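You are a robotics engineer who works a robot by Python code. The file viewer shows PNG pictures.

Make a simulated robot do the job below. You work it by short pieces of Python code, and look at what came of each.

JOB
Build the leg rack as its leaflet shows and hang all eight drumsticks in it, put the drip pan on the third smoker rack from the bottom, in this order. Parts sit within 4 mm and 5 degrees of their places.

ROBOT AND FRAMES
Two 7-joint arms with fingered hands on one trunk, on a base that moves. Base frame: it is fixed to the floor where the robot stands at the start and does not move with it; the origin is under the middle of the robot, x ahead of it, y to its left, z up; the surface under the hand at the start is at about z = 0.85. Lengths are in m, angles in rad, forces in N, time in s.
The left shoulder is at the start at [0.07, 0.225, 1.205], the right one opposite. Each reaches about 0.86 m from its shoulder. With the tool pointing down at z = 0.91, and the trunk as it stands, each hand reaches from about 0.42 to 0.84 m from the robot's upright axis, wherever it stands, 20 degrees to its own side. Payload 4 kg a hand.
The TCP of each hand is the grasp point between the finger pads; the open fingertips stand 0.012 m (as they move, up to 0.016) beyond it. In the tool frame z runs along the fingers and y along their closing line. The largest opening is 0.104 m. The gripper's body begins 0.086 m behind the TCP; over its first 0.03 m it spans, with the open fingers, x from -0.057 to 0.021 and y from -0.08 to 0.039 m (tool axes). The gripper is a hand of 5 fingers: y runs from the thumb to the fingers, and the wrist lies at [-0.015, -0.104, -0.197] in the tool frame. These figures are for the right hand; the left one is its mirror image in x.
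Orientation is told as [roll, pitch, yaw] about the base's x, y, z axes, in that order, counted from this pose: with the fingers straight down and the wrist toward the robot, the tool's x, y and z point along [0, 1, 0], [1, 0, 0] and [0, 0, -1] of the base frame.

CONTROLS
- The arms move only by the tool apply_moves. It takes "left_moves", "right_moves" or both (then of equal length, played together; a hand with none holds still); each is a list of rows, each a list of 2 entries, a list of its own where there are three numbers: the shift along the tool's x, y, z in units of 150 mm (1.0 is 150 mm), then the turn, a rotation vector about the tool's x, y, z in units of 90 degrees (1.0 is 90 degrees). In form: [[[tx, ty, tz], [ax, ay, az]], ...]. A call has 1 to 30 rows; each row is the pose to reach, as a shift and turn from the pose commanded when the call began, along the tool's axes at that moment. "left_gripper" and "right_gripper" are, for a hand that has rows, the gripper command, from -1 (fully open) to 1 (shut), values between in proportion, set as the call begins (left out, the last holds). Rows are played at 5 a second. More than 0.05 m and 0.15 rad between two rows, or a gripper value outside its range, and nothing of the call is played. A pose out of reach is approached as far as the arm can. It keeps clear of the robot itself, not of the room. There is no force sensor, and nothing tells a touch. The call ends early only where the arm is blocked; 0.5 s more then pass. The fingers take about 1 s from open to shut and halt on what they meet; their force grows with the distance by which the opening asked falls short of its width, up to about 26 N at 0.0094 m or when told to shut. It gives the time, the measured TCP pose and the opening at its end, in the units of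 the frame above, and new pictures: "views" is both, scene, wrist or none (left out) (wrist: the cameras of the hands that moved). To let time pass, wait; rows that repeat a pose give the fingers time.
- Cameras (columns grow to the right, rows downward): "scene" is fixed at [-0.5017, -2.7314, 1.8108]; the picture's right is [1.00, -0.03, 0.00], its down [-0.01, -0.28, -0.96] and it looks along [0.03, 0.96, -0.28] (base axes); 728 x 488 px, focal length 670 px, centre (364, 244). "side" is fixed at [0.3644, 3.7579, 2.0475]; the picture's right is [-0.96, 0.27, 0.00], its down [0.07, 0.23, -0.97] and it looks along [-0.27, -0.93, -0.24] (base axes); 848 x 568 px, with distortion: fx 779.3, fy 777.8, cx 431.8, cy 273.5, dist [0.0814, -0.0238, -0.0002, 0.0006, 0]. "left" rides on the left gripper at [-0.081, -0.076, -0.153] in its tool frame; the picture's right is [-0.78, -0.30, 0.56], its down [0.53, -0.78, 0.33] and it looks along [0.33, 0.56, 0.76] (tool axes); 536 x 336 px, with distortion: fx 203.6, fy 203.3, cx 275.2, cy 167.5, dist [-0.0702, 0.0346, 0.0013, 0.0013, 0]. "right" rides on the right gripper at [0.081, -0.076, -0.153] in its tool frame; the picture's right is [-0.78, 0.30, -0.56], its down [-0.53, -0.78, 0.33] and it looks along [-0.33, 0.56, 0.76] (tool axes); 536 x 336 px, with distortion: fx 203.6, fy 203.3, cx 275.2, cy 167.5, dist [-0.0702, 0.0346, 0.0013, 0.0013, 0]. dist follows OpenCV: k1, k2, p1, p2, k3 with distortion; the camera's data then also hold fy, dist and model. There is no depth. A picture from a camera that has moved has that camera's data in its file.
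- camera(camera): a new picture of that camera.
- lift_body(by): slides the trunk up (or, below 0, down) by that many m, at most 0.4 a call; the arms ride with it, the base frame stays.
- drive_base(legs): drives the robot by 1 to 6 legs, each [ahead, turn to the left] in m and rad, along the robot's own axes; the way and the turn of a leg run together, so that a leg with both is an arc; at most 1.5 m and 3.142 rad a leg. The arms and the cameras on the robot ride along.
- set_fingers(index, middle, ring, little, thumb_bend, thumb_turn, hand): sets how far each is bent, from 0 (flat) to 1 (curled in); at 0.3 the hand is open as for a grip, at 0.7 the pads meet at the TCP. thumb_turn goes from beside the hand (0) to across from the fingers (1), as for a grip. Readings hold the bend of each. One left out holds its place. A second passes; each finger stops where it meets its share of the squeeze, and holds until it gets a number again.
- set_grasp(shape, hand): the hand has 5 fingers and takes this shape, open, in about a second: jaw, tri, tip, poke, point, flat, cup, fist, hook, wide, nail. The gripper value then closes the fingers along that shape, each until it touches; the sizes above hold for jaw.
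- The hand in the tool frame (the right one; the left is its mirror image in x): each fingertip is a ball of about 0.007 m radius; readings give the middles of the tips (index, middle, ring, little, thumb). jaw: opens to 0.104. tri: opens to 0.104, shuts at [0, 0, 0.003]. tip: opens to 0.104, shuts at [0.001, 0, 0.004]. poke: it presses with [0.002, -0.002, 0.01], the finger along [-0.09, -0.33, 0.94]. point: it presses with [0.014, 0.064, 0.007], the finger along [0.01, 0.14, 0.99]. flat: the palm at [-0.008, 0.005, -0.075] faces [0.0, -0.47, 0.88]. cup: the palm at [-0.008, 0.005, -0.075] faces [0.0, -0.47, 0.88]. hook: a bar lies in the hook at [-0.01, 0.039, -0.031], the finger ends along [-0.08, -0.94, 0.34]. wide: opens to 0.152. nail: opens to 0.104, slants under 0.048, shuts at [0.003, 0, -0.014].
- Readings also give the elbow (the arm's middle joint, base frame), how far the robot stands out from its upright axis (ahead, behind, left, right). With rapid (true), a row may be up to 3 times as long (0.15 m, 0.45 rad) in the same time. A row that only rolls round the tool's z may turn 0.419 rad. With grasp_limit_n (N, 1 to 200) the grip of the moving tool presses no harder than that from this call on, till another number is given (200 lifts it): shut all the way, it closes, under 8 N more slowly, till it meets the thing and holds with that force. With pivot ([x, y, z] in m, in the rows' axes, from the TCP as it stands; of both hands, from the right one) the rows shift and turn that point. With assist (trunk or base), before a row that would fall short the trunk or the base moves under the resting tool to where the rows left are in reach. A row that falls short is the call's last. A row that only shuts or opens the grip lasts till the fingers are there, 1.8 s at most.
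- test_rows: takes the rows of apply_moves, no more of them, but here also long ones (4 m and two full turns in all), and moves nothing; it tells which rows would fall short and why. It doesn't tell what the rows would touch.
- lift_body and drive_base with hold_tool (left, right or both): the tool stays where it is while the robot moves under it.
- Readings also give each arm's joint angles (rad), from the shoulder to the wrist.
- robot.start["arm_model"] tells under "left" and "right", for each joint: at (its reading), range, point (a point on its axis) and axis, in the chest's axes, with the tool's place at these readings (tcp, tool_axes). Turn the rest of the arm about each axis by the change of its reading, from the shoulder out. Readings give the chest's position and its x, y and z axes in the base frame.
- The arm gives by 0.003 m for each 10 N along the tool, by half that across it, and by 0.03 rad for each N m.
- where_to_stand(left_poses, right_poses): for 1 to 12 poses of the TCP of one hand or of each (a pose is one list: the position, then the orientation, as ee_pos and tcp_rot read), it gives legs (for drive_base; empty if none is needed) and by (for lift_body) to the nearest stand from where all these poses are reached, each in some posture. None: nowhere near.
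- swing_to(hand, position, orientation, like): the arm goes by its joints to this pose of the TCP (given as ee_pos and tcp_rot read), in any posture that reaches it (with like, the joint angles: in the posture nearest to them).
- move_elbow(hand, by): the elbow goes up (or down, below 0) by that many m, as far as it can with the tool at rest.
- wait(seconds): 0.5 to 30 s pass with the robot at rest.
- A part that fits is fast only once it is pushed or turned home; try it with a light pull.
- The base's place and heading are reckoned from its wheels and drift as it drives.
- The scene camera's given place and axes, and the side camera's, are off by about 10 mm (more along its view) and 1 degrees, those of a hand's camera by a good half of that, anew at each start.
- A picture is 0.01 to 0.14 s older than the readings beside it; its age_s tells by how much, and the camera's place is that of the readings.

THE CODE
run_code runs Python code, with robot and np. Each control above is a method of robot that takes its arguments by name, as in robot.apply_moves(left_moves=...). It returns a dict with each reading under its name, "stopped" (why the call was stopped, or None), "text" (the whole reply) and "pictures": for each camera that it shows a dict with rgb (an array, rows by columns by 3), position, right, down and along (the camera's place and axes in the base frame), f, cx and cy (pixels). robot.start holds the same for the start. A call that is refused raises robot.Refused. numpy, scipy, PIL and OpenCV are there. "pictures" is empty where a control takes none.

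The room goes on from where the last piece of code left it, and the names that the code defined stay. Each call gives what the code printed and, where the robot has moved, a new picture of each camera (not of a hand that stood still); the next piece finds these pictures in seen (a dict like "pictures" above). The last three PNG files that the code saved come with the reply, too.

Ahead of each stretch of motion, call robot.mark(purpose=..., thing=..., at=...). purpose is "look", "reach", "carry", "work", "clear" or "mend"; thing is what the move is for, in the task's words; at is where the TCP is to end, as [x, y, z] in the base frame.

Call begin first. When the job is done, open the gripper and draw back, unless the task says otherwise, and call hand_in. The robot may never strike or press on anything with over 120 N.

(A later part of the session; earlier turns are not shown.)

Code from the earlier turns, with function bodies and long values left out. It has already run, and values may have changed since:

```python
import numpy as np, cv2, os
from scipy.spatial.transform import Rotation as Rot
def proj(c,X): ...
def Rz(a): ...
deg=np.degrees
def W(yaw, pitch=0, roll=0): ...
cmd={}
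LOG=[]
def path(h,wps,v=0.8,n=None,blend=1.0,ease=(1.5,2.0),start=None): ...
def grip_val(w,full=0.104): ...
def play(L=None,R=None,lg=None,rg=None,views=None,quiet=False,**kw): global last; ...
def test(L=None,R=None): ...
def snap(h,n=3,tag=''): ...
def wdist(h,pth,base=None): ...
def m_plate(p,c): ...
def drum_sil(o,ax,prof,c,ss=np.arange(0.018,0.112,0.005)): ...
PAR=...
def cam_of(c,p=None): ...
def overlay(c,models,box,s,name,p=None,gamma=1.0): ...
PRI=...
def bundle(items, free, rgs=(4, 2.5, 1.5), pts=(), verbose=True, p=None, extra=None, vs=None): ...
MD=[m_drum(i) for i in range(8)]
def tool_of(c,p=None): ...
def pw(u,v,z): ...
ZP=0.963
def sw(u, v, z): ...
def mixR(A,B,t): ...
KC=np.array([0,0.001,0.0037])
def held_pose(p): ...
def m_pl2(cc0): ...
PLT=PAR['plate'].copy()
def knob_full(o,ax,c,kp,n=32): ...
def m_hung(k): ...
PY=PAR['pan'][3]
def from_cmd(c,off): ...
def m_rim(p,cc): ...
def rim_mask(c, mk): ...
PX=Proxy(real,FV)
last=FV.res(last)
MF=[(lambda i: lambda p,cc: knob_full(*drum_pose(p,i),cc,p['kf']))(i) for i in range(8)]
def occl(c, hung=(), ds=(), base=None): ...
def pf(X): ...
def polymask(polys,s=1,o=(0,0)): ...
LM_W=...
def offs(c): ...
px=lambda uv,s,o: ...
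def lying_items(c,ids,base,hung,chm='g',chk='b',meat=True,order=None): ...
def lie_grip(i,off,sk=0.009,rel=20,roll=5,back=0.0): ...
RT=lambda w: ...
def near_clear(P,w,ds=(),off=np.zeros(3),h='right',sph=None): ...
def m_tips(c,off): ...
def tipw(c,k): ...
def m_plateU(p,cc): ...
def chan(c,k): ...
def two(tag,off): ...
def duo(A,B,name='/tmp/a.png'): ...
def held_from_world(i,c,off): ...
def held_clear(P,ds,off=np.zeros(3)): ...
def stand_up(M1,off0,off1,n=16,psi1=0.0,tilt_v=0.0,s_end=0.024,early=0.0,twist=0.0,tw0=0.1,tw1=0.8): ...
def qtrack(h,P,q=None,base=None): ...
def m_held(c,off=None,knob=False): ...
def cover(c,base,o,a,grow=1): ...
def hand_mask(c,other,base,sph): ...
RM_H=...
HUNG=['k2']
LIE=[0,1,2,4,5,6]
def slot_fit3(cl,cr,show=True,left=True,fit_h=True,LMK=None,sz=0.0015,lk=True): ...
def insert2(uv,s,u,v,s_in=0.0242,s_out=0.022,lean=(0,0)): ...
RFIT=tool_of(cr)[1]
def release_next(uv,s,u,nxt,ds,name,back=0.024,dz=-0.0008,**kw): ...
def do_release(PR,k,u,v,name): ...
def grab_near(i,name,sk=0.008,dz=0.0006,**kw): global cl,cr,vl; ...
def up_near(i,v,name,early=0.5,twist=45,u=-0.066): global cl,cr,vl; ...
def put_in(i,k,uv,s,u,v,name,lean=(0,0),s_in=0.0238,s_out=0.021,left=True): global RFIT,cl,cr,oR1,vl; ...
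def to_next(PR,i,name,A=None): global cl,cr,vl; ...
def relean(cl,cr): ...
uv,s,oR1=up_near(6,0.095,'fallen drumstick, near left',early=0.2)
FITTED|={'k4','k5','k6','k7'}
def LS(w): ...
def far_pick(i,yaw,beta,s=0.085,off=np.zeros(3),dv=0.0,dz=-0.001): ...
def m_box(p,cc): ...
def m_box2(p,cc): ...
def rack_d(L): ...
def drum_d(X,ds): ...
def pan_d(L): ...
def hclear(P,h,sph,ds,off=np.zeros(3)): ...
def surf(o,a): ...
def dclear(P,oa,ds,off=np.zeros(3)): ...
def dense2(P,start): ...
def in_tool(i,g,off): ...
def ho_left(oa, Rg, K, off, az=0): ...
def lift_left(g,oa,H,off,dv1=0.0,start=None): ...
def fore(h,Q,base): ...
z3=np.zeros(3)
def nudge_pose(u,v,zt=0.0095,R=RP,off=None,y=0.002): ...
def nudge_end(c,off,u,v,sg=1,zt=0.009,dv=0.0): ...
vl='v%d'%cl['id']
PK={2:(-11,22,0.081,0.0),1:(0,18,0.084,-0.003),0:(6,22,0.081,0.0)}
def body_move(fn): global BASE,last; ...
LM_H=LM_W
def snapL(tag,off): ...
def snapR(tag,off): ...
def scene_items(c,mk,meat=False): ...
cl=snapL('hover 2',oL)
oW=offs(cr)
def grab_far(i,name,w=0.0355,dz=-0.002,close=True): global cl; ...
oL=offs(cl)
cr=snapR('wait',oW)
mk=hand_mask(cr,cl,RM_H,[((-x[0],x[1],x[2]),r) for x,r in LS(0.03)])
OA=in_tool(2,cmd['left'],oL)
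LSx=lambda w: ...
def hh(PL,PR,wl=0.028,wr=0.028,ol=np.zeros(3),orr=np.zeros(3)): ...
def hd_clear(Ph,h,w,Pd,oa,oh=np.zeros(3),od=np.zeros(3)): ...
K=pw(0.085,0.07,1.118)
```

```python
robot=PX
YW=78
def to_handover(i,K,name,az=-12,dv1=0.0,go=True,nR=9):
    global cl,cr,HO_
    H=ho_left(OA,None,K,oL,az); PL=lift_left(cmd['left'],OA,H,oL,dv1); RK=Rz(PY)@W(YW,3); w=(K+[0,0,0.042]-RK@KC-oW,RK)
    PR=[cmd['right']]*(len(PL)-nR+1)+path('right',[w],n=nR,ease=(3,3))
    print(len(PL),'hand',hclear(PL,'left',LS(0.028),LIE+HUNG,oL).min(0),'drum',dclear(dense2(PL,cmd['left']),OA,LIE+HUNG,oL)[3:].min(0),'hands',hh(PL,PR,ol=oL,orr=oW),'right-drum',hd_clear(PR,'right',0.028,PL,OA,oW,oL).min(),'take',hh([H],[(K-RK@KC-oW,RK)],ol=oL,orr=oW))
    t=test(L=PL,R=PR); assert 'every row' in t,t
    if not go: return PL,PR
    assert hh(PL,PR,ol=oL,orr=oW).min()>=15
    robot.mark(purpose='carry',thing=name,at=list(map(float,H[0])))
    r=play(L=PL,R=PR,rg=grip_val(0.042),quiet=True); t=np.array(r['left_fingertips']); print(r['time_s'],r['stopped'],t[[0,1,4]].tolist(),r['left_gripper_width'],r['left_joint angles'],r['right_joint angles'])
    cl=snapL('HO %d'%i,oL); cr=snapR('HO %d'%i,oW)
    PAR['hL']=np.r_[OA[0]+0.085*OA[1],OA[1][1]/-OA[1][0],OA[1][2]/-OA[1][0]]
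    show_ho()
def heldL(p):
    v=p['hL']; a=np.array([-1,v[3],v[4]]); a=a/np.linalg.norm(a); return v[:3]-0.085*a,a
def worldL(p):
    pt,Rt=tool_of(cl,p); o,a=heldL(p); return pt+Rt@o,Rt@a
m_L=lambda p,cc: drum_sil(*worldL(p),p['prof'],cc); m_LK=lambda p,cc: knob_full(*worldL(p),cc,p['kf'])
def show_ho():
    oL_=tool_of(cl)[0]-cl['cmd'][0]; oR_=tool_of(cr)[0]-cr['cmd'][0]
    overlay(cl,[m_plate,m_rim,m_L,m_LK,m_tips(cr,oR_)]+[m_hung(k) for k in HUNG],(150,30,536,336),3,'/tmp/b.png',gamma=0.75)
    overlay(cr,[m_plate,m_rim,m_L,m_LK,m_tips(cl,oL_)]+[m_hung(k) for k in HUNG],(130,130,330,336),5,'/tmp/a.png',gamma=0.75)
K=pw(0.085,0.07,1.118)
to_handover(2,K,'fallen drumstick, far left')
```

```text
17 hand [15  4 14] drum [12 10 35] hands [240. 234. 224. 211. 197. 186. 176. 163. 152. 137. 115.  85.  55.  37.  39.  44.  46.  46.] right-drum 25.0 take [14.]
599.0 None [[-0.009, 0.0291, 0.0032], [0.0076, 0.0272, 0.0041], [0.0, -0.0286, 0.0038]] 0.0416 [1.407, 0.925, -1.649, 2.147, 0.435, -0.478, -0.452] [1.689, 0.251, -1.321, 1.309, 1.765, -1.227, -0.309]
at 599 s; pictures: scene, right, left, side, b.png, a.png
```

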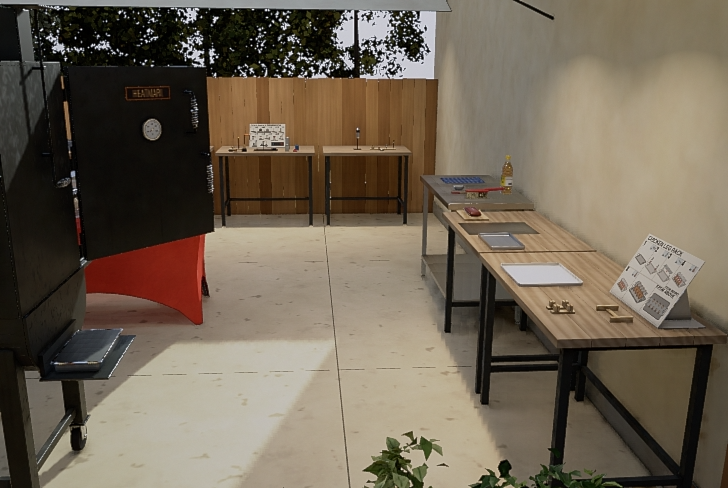

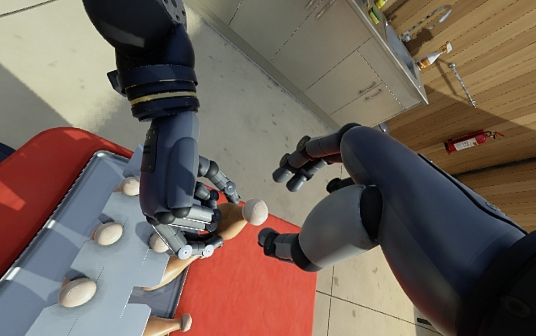

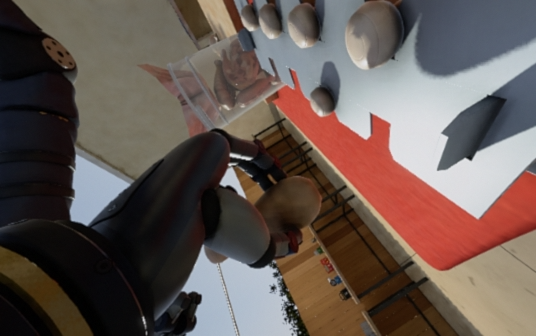

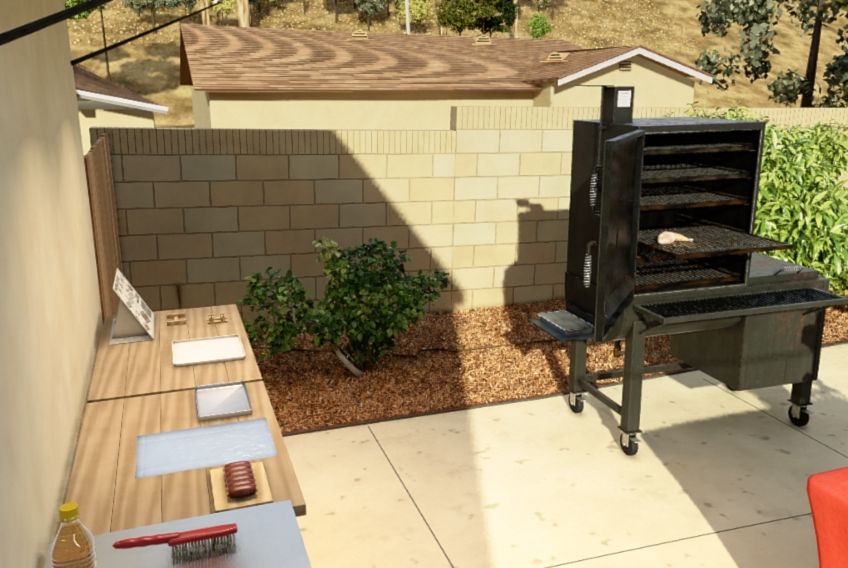

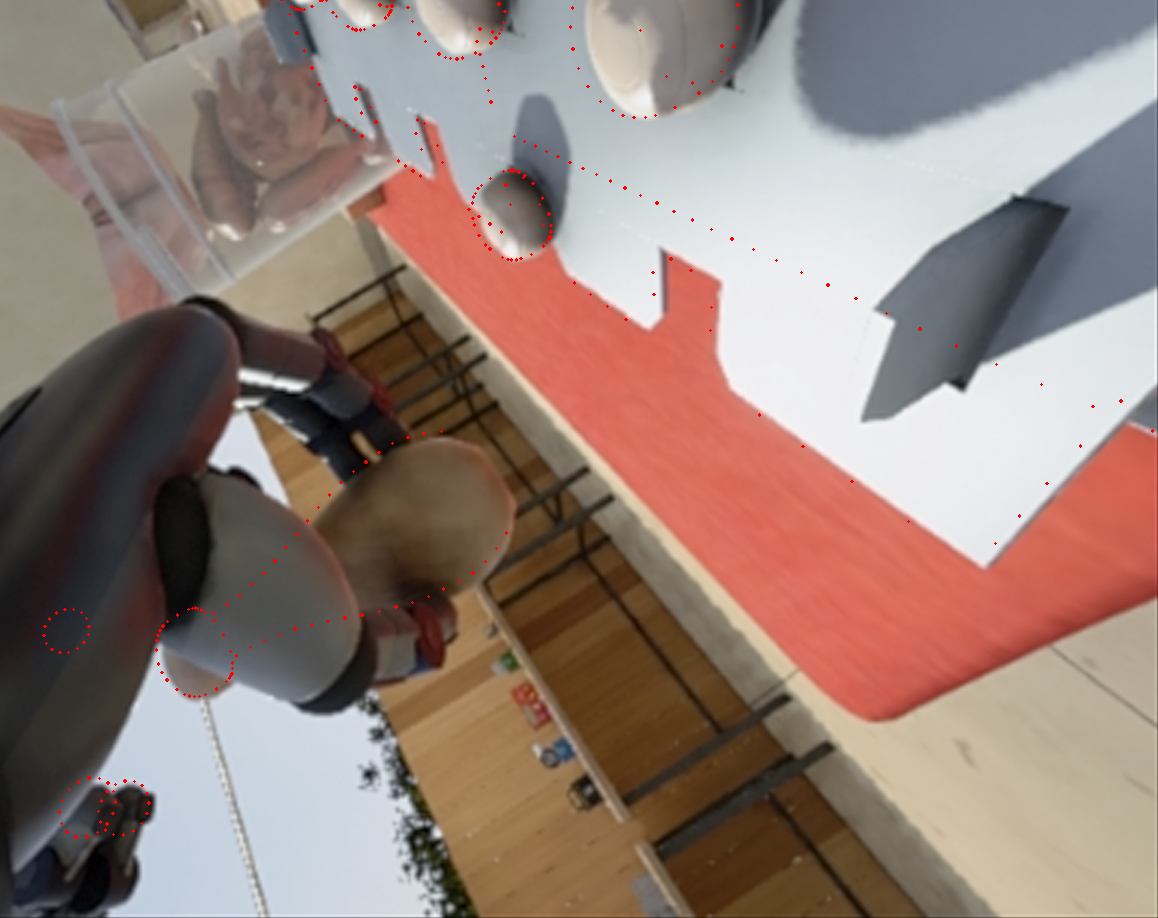

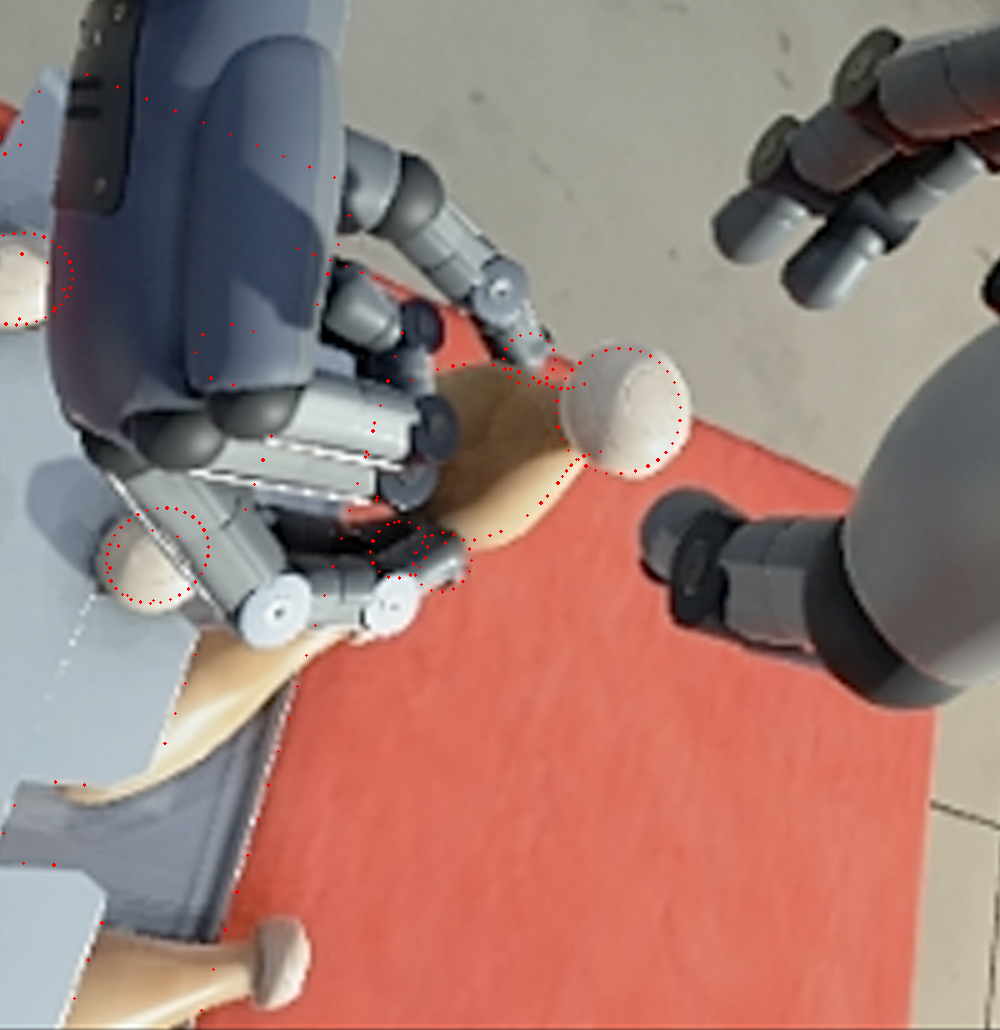

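```python
robot=PX
LM_HO=polymask([[(-450,-90),(-220,-90),(-200,100),(-210,560),(-100,470),(0,395),(100,335),(190,285),(240,315),(330,322),(400,400),(420,440),(345,490),(320,530),(350,590),(440,585),(470,620),(450,675),(380,700),(330,722),(225,690),(235,660),(160,640),(150,690),(120,740),(165,790),(150,920),(-450,920)]],3,(150,30))
def ho_fit3(show=True,mkL=None,mkR=None):
    global oL,oW
    vr_,vl_='v%d'%cr['id'],'v%d'%cl['id']; LMK=LM_HO if mkL is None else mkL
    mR=hand_mask(cr,cl,RM_H if mkR is None else mkR,[((-x[0],x[1],x[2]),r) for x,r in LSx(0.028)])
    kn=np.zeros((336,536),np.uint8); cv2.fillConvexPoly(kn,cv2.convexHull(proj(cam_of(cr),m_LK(PAR,cam_of(cr))[0]).round().astype(np.int32)),1); kn=cv2.dilate(kn,np.ones((5,5),np.uint8))==0
    it=scene_items(cr,cover(cr,mR,*worldL(PAR)))+[x for x in scene_items(cl,cover(cl,LMK,*worldL(PAR))) if x[1] is not m_rim]
    it+=[(cr,m_LK,'r','any',2,0.6,RM_H),(cr,m_LK,'gr','in',2,0.6,RM_H),(cr,m_L,'gr','any',2,0.9,mR&kn),(cl,m_L,'r','any',1.5,0.9,LMK),(cl,m_LK,'b','any',4,0.4,LMK)]
    PRI['hL']=(PAR['hL'].copy(),np.array([0.0015,0.0015,0.0015,0.05,0.05]))
    bundle(it,[vr_,vl_,'hL'],rgs=(4,2.5,1.5),verbose=('hL',),vs=np.array([.003]*3+[.006]*3))
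    oL=offs(cl); oW=offs(cr); o,a=worldL(PAR); print('knob-K',((o+0.0095*a-K)@Rz(PY)*1000).round(1),'lean',deg((a@Rz(PY))[:2]).round(1))
    if show:
        duo(overlay(cl,[m_L,m_LK,m_tips(cr,oW)],(150,150,340,330),4,None,gamma=0.75),overlay(cr,[m_plate,m_L,m_LK,m_tips(cl,oL)],(190,170,290,270),7,None,gamma=0.75))
ho_fit3()
```

```text
{241: (259, 0.47), 240: (328, 0.36)} []
hL [-0.0049 -0.0012  0.0066  0.1939  0.3959] sd [0.3 0.3 0.4 5.1 7.7]
left fit-cmd [-2.6 -0.3 -0.5] [-0.08  0.27  0.11]
right fit-cmd [-3.7  4.2 -3. ] [ 0.46 -0.27 -0.34]
knob-K [ 2.   0.4 -0.1] lean [ 1.1 -0.4]
at 599 s; pictures: a.png
```

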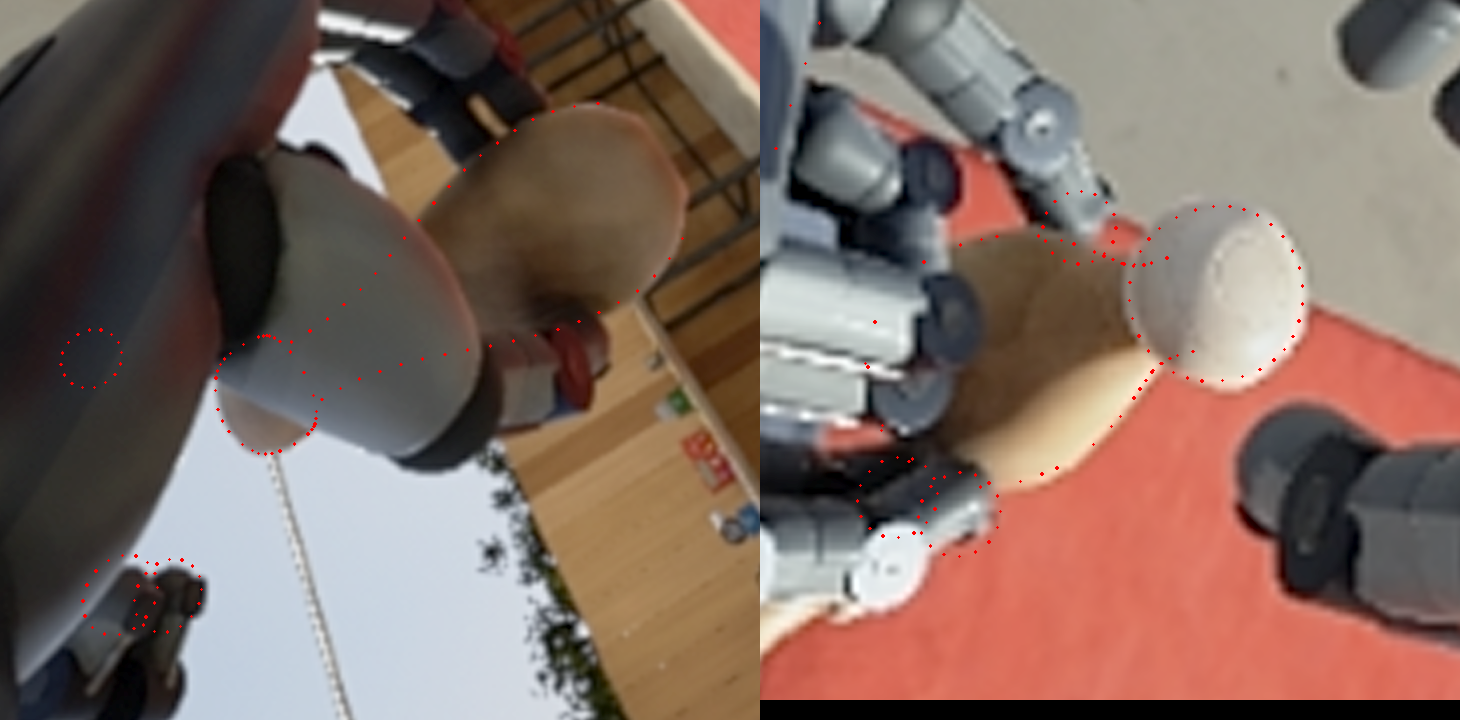

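```python
robot=PX
def take3(i,name,sk=0.010,dz=0.0008):
    global cl,cr
    o,a=worldL(PAR); Q=Rot.from_rotvec(np.cross([0,0,-1.],a)).as_matrix(); R=Q@Rz(PY)@W(YW,3); off=oW+[0,0,dz]; gk=(o+sk*a-R@KC-off,R)
    print('hands',hh([cmd['left']],[gk],ol=oL,orr=off))
    robot.mark(purpose='reach',thing=name,at=list(map(float,gk[0])))
    r=play(R=path('right',[(gk[0]+[0,0,0.018],gk[1]),gk],n=4,ease=(1.5,2.5)),grasp_limit_n=9,quiet=True)
    r=play(R=[gk],rg=1.0,quiet=True); t=np.array(r['right_fingertips']); sp=(t[0,1]+t[1,1])/2-t[4,1]; print(r['time_s'],t[[0,1,4]].tolist(),'span',round(sp,4))
    v0=PAR['v%d'%cl['id']].copy(); c0=cl; cl=snap('left',3,'take %d'%i); cl['id']=len(LOG)-1
    for k in ('position','right','down','along'): cl[k]=c0[k]
    PAR['v%d'%cl['id']]=v0; cr=snapR('take %d'%i,off)
    at=R.T@a; cy=(t[0,1]+t[1,1])/2; yc=t[4,1]+(cy-t[4,1])*19/35.7; xc=(t[0,0]+t[1,0])/2; PAR['hD']=np.array([*(np.array([xc,yc,0.0038])-sk*at),at[0]/at[2],at[1]/at[2]])
    duo(overlay(cl,[m_L,m_LK,m_tips(cr,off)],(160,200,280,310),6,None,gamma=0.75),overlay(cr,[m_held(cr),m_held(cr,knob=True)],(215,165,315,265),7,None,gamma=0.75))
    return sp,t
sp,t=take3(2,'fallen drumstick, far left')
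```

```text
hands [15.]
601.8 [[0.009, 0.0177, 0.004], [-0.0082, 0.0171, 0.0045], [0.0004, -0.0181, 0.0033]] span 0.0355
at 602 s; pictures: scene, right, side, a.png
```

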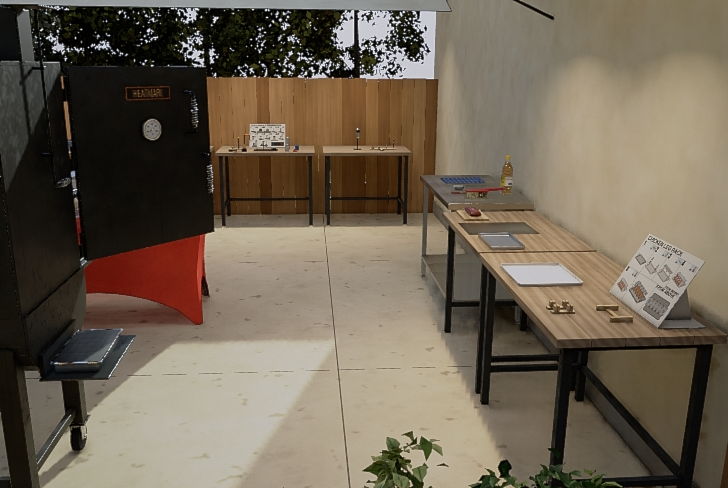

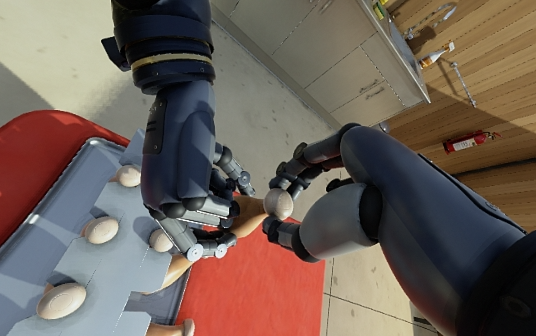

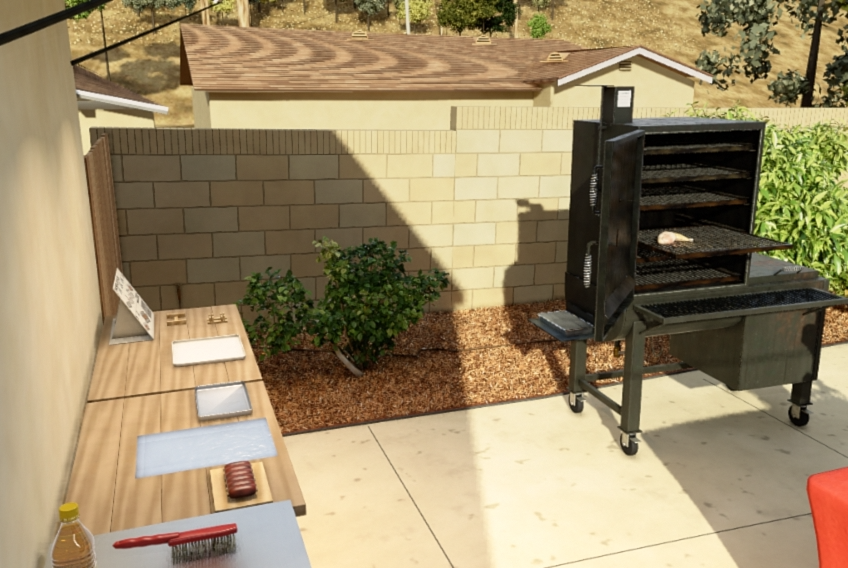

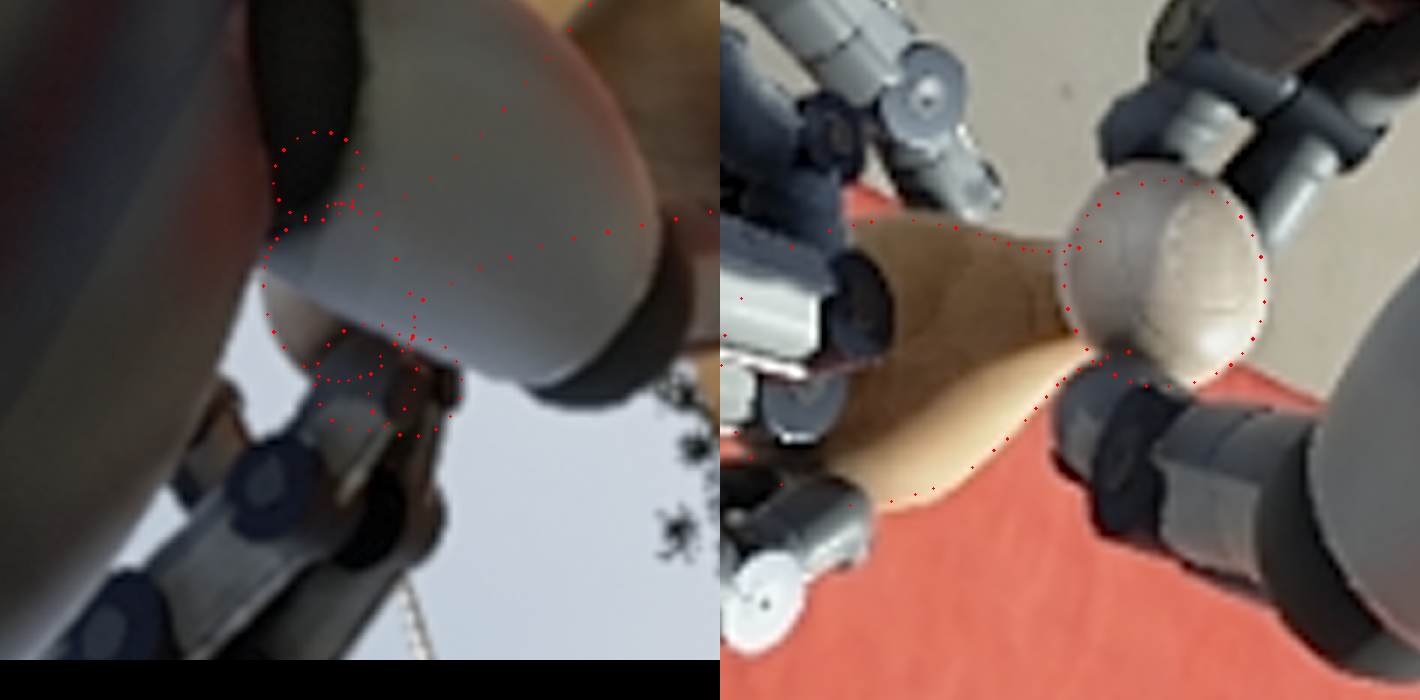

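```python
robot=PX
def hang2(u,v,s,off,yaw=70,z=None):
    o,a=held_pose(PAR); R=Rz(PLT[3])@W(yaw,3); aw=R@a; R=Rot.from_rotvec(np.cross(aw,[0,0,-1.])).as_matrix()@R
    return (sw(u,v,ZP if z is None else z)-R@(o+s*a)-off,R)
def plan_down(v,WLp,wait=6,back=0.058,yaw=70,mid=None):
    pl,Rl=cmd['left']; bk=(pl-back*Rl[:,2],Rl); X=pf(bk[0])
    m=(pw(X[0]*0.7+pf(WLp[0])[0]*0.3-0.01,X[1]*0.35+pf(WLp[0])[1]*0.65,X[2]+0.005),mixR(Rl,WLp[1],0.4)) if mid is None else mid
    PL=[cmd['left']]*2+path('left',[bk,m,WLp],v=0.9,ease=(2,2.5),blend=0.7)
    p,R=cmd['right']; a_=hang2(0.083,v,0.024,oW,yaw,1.03); a_=(a_[0],mixR(R,a_[1],0.7))
    PR=[cmd['right']]*wait+path('right',[a_,hang2(0.078,v,0.024,oW,yaw,0.985),hang2(0.066,v,0.0245,oW,yaw)],v=0.5,ease=(3,3),blend=0.8)
    oa=held_pose(PAR)
    print(len(PL),len(PR),'left-drum',hd_clear(PL,'left',0.036,PR,oa,oL,oW),'hands',hh(PL,PR,0.036,0.018,oL,oW).min(),'left-rack',hclear(PL,'left',LS(0.036),LIE+HUNG,oL).min(0),'drum',dclear(dense2(PR,cmd['right']),oa,LIE+HUNG,oW).min(0),'right',hclear(PR,'right',RT(0.018),LIE+HUNG,oW).min(0))
    t=test(L=PL,R=PR); assert 'every row' in t,t
    return PL,PR
WL=(pw(0.10,0.235,1.03),Rz(PY)@W(-90,0))
PL,PR=plan_down(0.096,WL,wait=8); print(qtrack('left',PL)[0][::3].round(2))
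```

```text
15 17 left-drum [ 5.  5.  7. 27. 31. 32. 43. 57. 61. 61. 57. 58. 68. 76. 86. 92. 93.] hands 15.0 left-rack [145  51  55] drum [15  9 25] right [105  11  27]
[[ 1.41  0.92 -1.66  2.13  0.44 -0.46 -0.46]
 [ 1.43  1.   -1.64  2.28  0.45 -0.54 -0.44]
 [ 1.86  1.16 -1.92  2.19  1.44 -0.5  -0.94]
 [ 1.88  1.08 -1.9   1.88  2.01 -0.78 -1.22]
 [ 1.79  0.89 -1.89  1.44  2.3  -1.1  -1.28]]
at 602 s; pictures: scene, side
```

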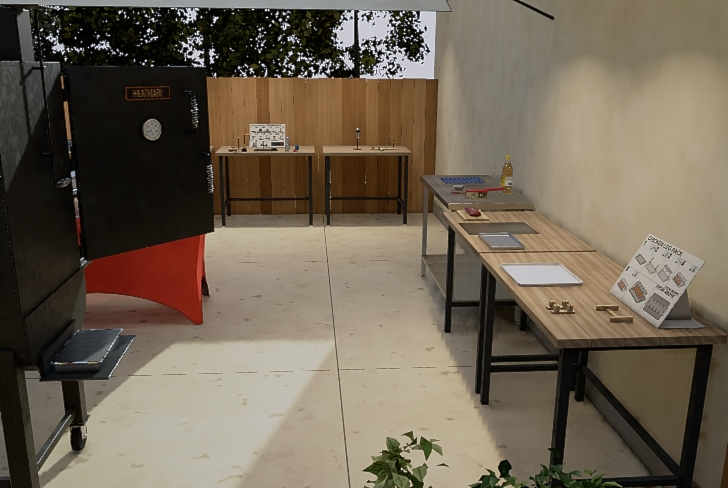

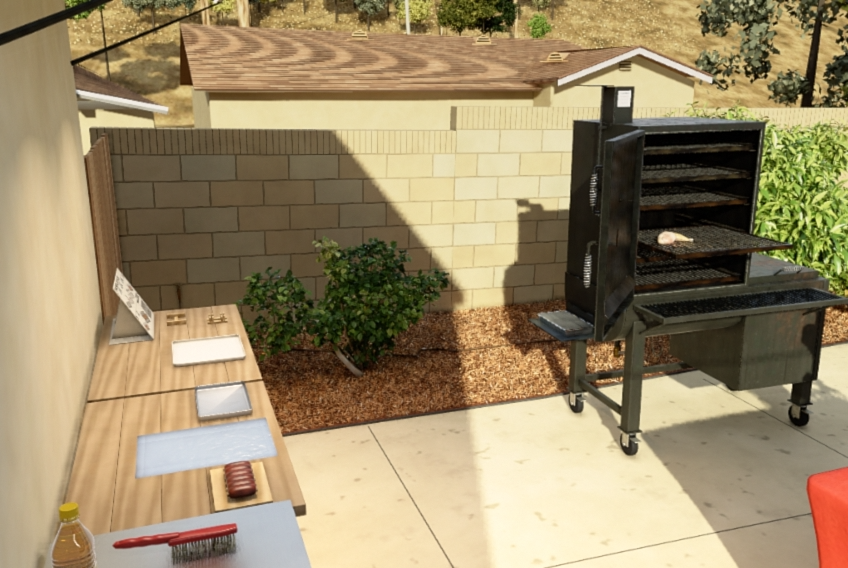

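```python
robot=PX
def pad(PL,PR):
    n=max(len(PL),len(PR)); return PL+[PL[-1]]*(n-len(PL)),PR+[PR[-1]]*(n-len(PR))
def do_down(PL,PR,i,name,lg=0.058):
    global cl,cr,vl,oR1,oL
    PL,PR=pad(PL,PR); robot.mark(purpose='carry',thing=name,at=list(map(float,PR[-1][0])))
    r=play(L=PL,R=PR,lg=grip_val(lg),quiet=True); t=np.array(r['right_fingertips']); print(r['time_s'],r['stopped'],t[[0,1,4]].tolist(),'span',round((t[0,1]+t[1,1])/2-t[4,1],4))
    cl=snapL('wait',oL); cr=snapR('pre %d'%i,oW); relean(cl,cr)
    return slot_fit3(cl,cr)
uv,s,oR1=do_down(PL,PR,2,'fallen drumstick, far left'); oLw=offs(cl)
```

```text
607.2 None [[0.0101, 0.0171, 0.0044], [-0.0096, 0.0169, 0.003], [0.0014, -0.0183, 0.0028]] span 0.0353
right fit-cmd [-4.5  4.7  0.1] [ 0.91 -0.58 -0.11]
neck at u,v [65.6 97.1] plate top at s 28.0 lean [3.  0.5] tips at s [11.1, 9.5, 9.5] rel [ 0.6 -0.2] tips over plate [9.9, 12.4, 11.0]
left fit-cmd [-4.9 -2.1 -3.8] [ 0.04 -0.79  0.16]
at 607 s; pictures: scene, right, left, side, a.png
```

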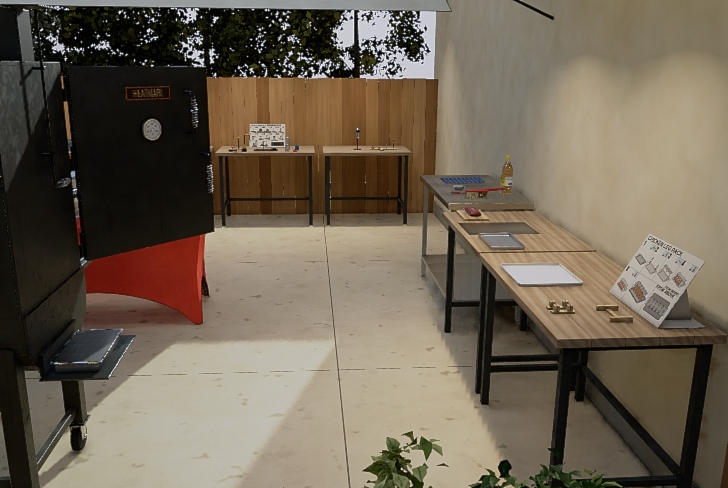

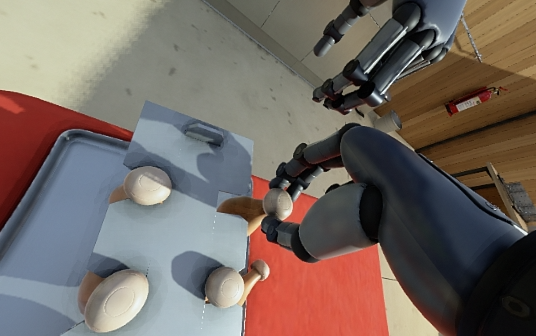

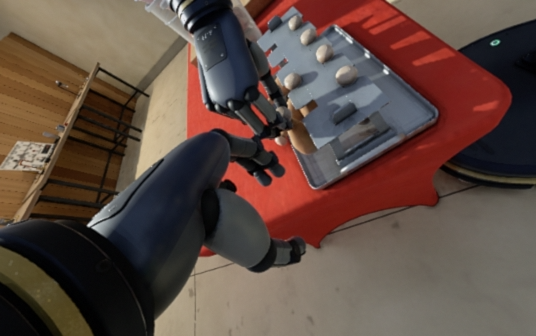

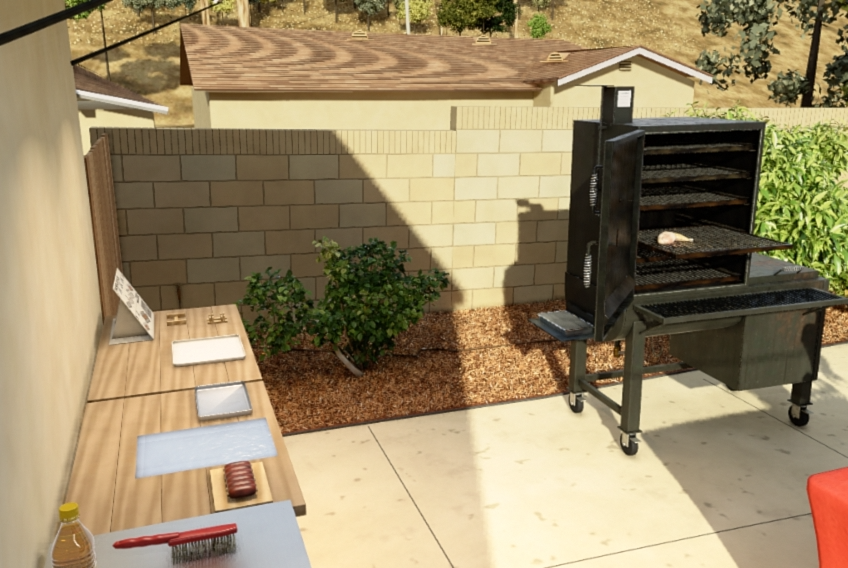

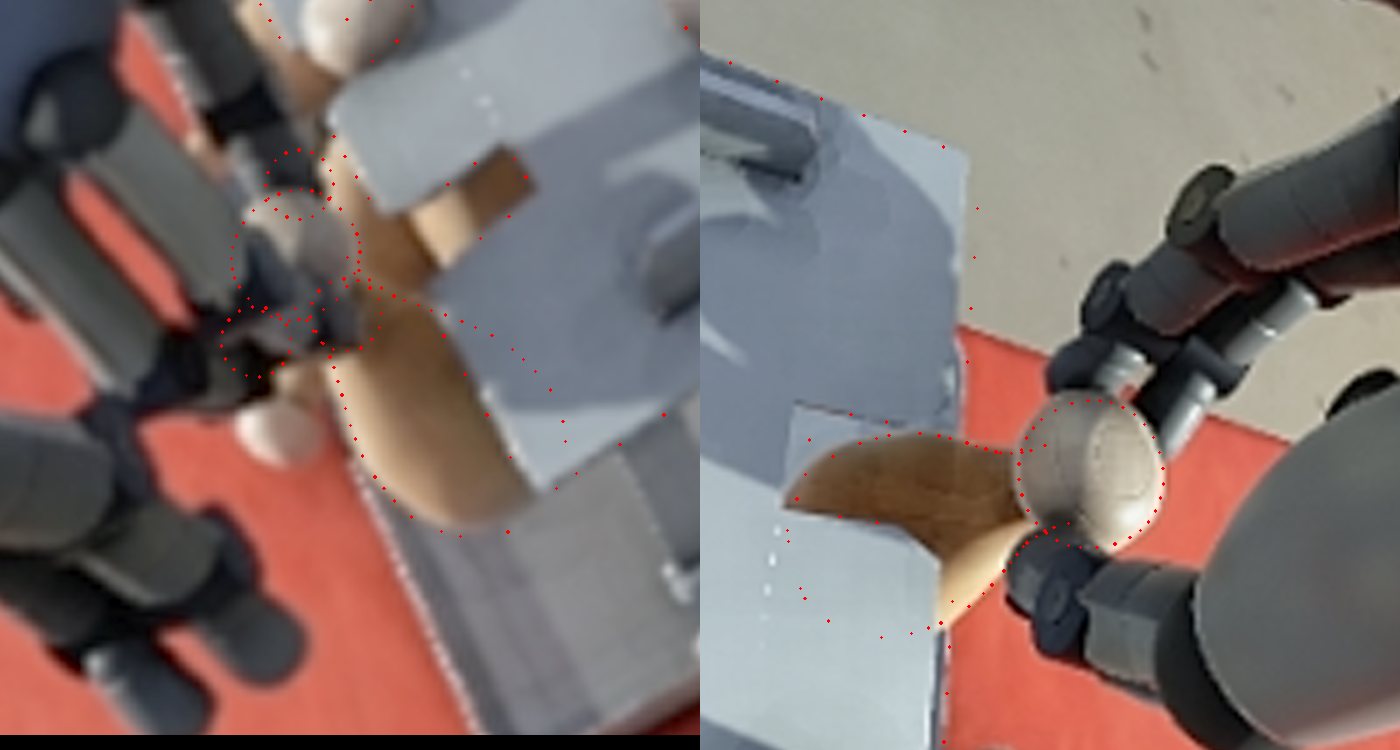

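```python
robot=PX
def neck(cr):
    pt,Rt=tool_of(cr); o,a=held_pose(PAR); X=(pt+Rt@o-sw(0,0,0))@Rz(PLT[3]); aw=(Rt@a)@Rz(PLT[3]); s=(X[2]-ZP)/-aw[2]; off=offs(cr)
    print('neck at u,v',((X+s*aw)[:2]*1000).round(1),'plate top at s',round(s*1000,1),'lean',deg(aw[:2]).round(1),'tips over plate',[round(float((pt+Rt@x)[2]-0.007-ZP)*1000,1) for x in cr['tips'][[0,1,4]]]); return (X+s*aw)[:2],s,off
def plate_only(c,mk):
    m=mk.copy()
    for k in HUNG: m=m&(np.hypot(*(np.mgrid[:336,:536][::-1]-proj(cam_of(c),sw(PAR[k][0],PAR[k][1],ZP+0.007))[:,None,None]))>0.0165*203*1.3/np.linalg.norm(sw(PAR[k][0],PAR[k][1],ZP)-c['position']))
    return [(c,m_pl2(cam_of(c)),'nrb','in',3,0.5,m),(c,m_pl2(cam_of(c)),'b','any',4,0.6,m),(c,m_plate,'nrb','in',3,0.7,m)]
mk=RM_H.copy(); mk[185:225,262:296]=False
v_keep=PAR['v%d'%cr['id']].copy()
bundle(plate_only(cr,mk),['v%d'%cr['id']],rgs=(3,2,1.5),vs=np.array([.003]*3+[.006]*3)); uv2,s2,o2=neck(cr)
overlay(cr,[m_plate,m_rim,m_held(cr,knob=True)]+[m_hung(k) for k in HUNG],(0,80,310,336),4,'/tmp/a.png',gamma=0.85)
```

```text
{245: (84, 0.29)} []
v245 [ 0.0006  0.0001  0.0004 -0.0011 -0.0119 -0.0227] sd [0.7 0.9 0.5 4.8 4.1 1.9]
right fit-cmd [-1.9  4.4 -2.1] [ 0.94 -0.02 -1.13]
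neck at u,v [67.9 96.8] plate top at s 25.8 lean [2.4 0.5] tips over plate [7.8, 10.1, 8.8]
at 607 s; pictures: a.png
```

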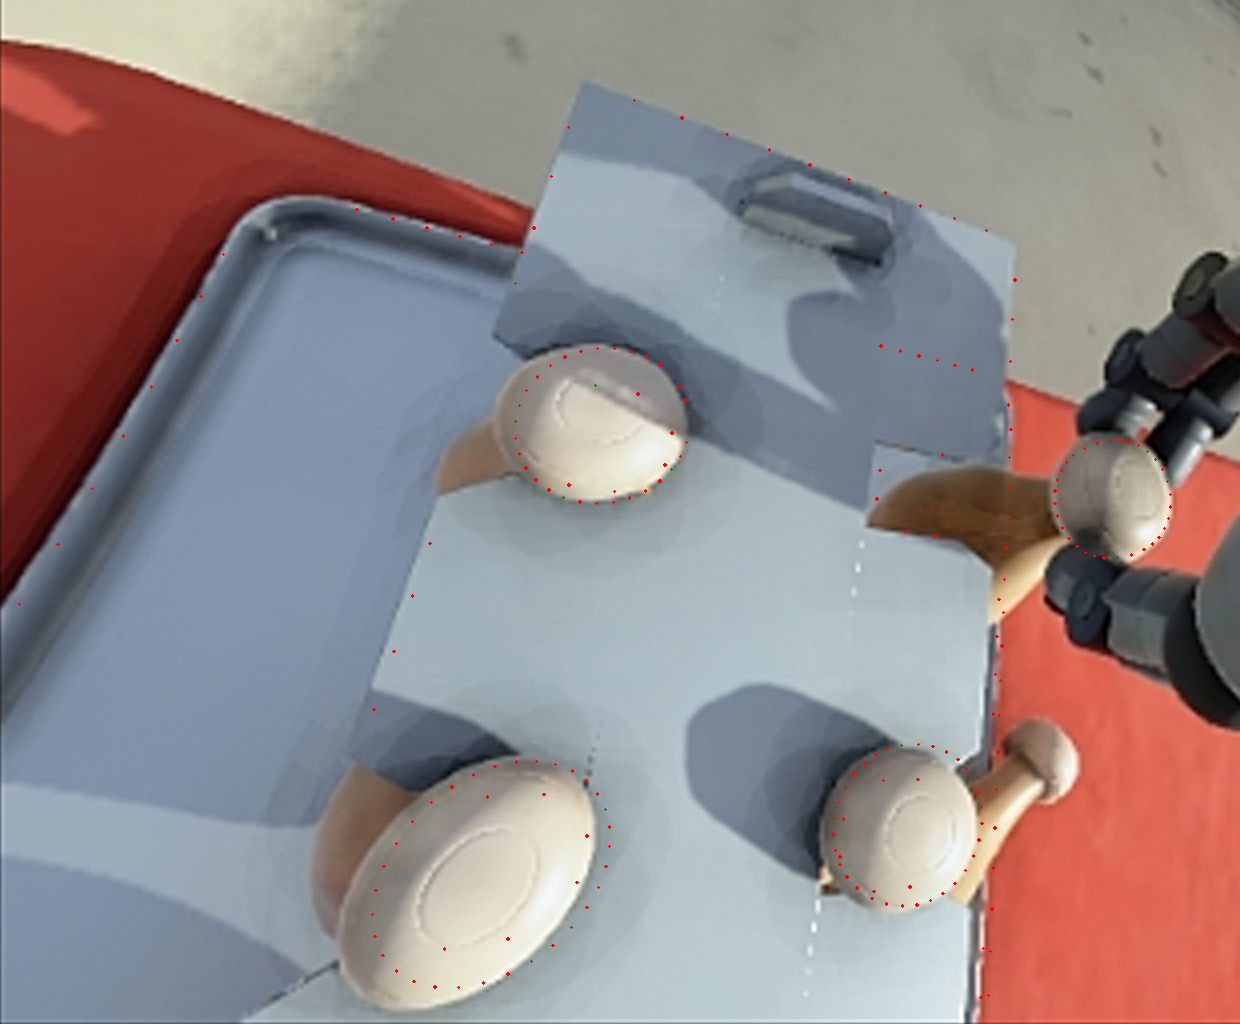

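```python
robot=PX
def rim_near(c,d=4):
    m=np.ones((336,536),np.uint8); cc=cam_of(c)
    for u in (0.106,0.112,-0.108):
        P=np.array([pw(u,v,0.866) for v in np.linspace(-0.17,0.17,40)]); P=P[(P-cc['position'])@cc['along']>0.35*np.linalg.norm(P-cc['position'],axis=1)]
        if len(P)>1: cv2.polylines(m,[proj(cc,P).round().astype(np.int32)],False,0,2*d+1)
    return m.astype(bool)
def knob_out(c,mk,f=1.35):
    m=mk.copy()
    for k in HUNG:
        h=proj(cam_of(c),m_hung(k)(PAR,cam_of(c))[0]); X=sw(PAR[k][0],PAR[k][1],ZP)-c['position']
        if X@c['along']>0.4*np.linalg.norm(X):
            z=np.zeros((336,536),np.uint8); cv2.fillConvexPoly(z,cv2.convexHull(((h-h.mean(0))*f+h.mean(0)).round().astype(np.int32)),1); m&=z==0
    return m
def plate_only(c,mk):
    m=knob_out(c,mk); rn=rim_near(c)
    return [(c,m_pl2(cam_of(c)),'nrb','in',3,0.5,m&rn),(c,m_pl2(cam_of(c)),'g','any',1.5,0.6,m&rn),(c,m_pl2(cam_of(c)),'g','in',4,0.6,m&~rn),(c,m_rim,'nrb','in',6,0.9,occl(c,HUNG,LIE,rim_mask(c,m)))]
cpt=lambda u,v: (lambda p: sw(u,v,ZP))
pts=[(cr,cpt(0.05,0.1649),px((1016,244),4,(0,80)),0.4),(cr,cpt(-0.05,0.1649),px((586,82),4,(0,80)),0.4),(cr,cpt(0.0202,0.0871),px((866,528),4,(0,80)),0.4)]
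PAR['v%d'%cr['id']]=np.zeros(6)
bundle(plate_only(cr,mk),['v%d'%cr['id']],rgs=(4,2.5,1.5),pts=pts,vs=np.array([.003]*3+[.006]*3)); uv2,s2,o2=neck(cr)
overlay(cr,[m_plate,m_rim,m_held(cr,knob=True)]+[m_hung(k) for k in HUNG],(0,80,310,336),4,'/tmp/a.png',gamma=0.85)
```

```text
{245: (79, 0.18)} [array([-0.4, -0.5]), array([-0.8, -0.5]), array([-0.1, -0.4])]
v245 [ 0.0037 -0.0009  0.0003  0.0022 -0.0021 -0.0112] sd [0.7 0.6 0.3 2.7 3.8 1.7]
right fit-cmd [-0.8  4.7 -0.8] [ 0.27  0.17 -0.59]
neck at u,v [69. 97.] plate top at s 27.1 lean [ 2.2 -0.1] tips over plate [8.8, 11.2, 10.3]
at 607 s; pictures: a.png
```

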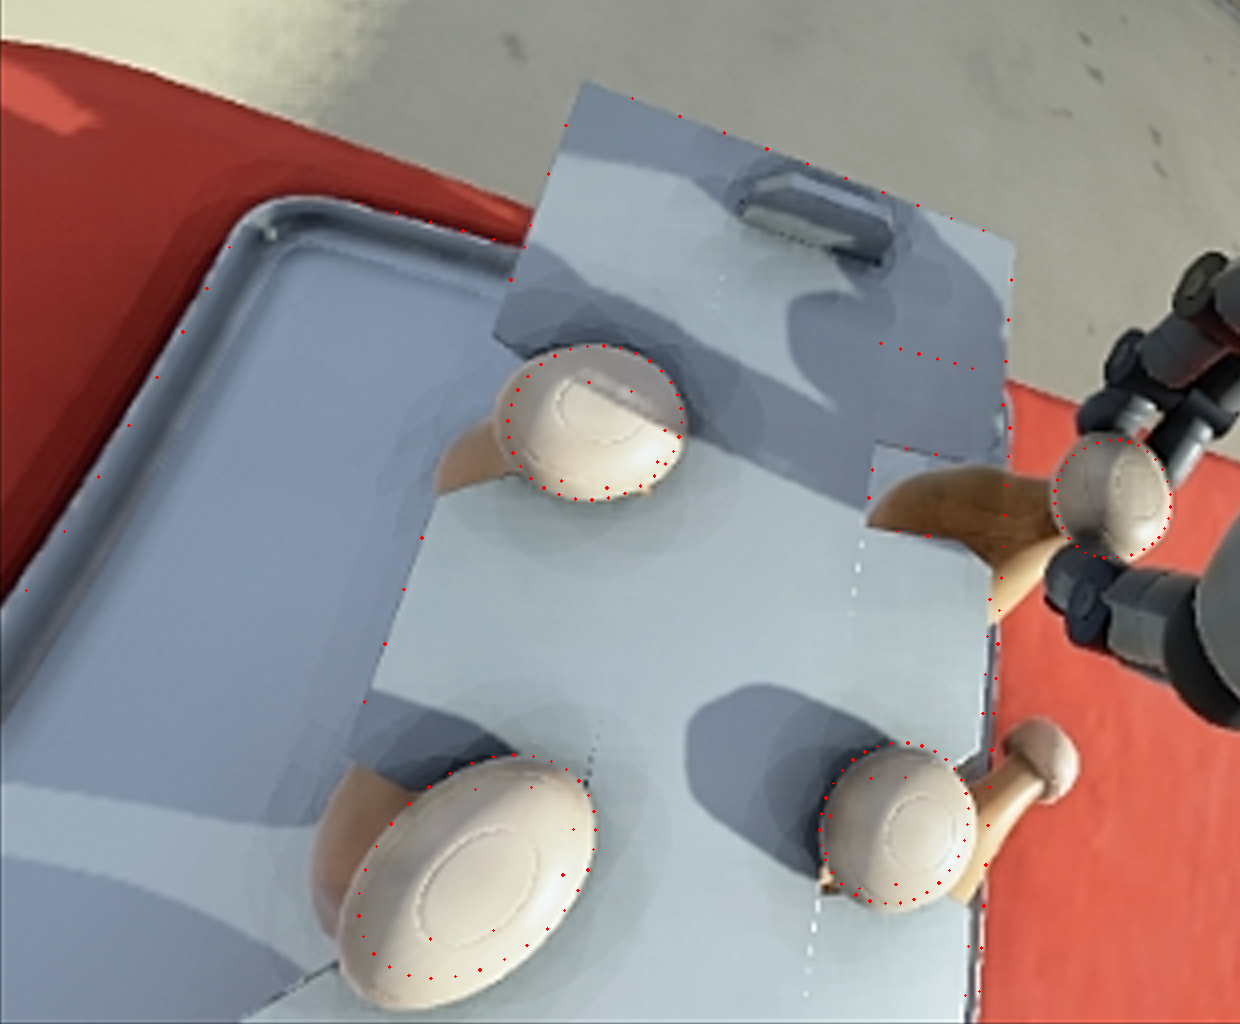

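```python
robot=PX
def right_fit(c,pts=(),show=True):
    mk=RM_H.copy(); mk[183:227,260:298]=False
    bundle(plate_only(c,mk),['v%d'%c['id']],rgs=(3.5,2.5,1.5),pts=pts,vs=np.array([.003]*3+[.006]*3),verbose=()); r=neck(c)
    if show: overlay(c,[m_plate,m_rim,m_held(c,knob=True)]+[m_hung(k) for k in HUNG],(40,80,340,336),4,'/tmp/a.png',gamma=0.85)
    return r
def put_in2(i,uv,s,u,v,name,off,lean=(0,0),s_in=0.0245,s_out=0.0215):
    global cl,cr,RFIT,oR1
    RFIT=tool_of(cr)[1]; PR=insert2(uv,s,u,v,s_in=s_in,s_out=s_out,lean=lean); rot=PAR['v%d'%cr['id']][3:].copy()
    t=test(R=PR); assert 'every row' in t,t
    robot.mark(purpose='carry',thing=name,at=list(map(float,PR[-1][0])))
    r=play(R=PR,quiet=True); t=np.array(r['right_fingertips']); print(r['time_s'],r['stopped'],t[[0,1,4]].tolist(),'span',round((t[0,1]+t[1,1])/2-t[4,1],4))
    cr=snapR('in %d'%i,off); uv,s,oR1=right_fit(cr); return uv,s
uv,s=put_in2(2,np.array([0.0683,0.097]),0.027,0.029,0.096,'fallen drumstick, far left',o2)
c_=snapL('wait',oLw); PAR['v%d'%c_['id']]=PAR['v%d'%cl['id']]*[0,0,0,1,1,1]; cl=c_
bundle(scene_items(cl,hand_mask(cl,cr,LM_W,RT(0.018))),['v%d'%cl['id']],rgs=(3,2,1.5),vs=np.array([.003]*3+[.006]*3),verbose=False)
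overlay(cl,[m_plate,m_tips(cr,oR1),m_held(cr,knob=True)]+[m_hung(k) for k in HUNG],(250,40,370,160),8,'/tmp/b.png',gamma=0.75)
```

```text
608.7 None [[0.0101, 0.0171, 0.0044], [-0.0086, 0.0154, 0.0034], [0.0007, -0.0189, 0.0032]] span 0.0352
right fit-cmd [ 0.3  6.9 -2.6] [ 0.6  -0.02 -0.44]
neck at u,v [30.8 98.2] plate top at s 19.8 lean [0.4 0.3] tips over plate [1.8, 3.1, 2.8]
at 609 s; pictures: scene, right, side, a.png, b.png
```

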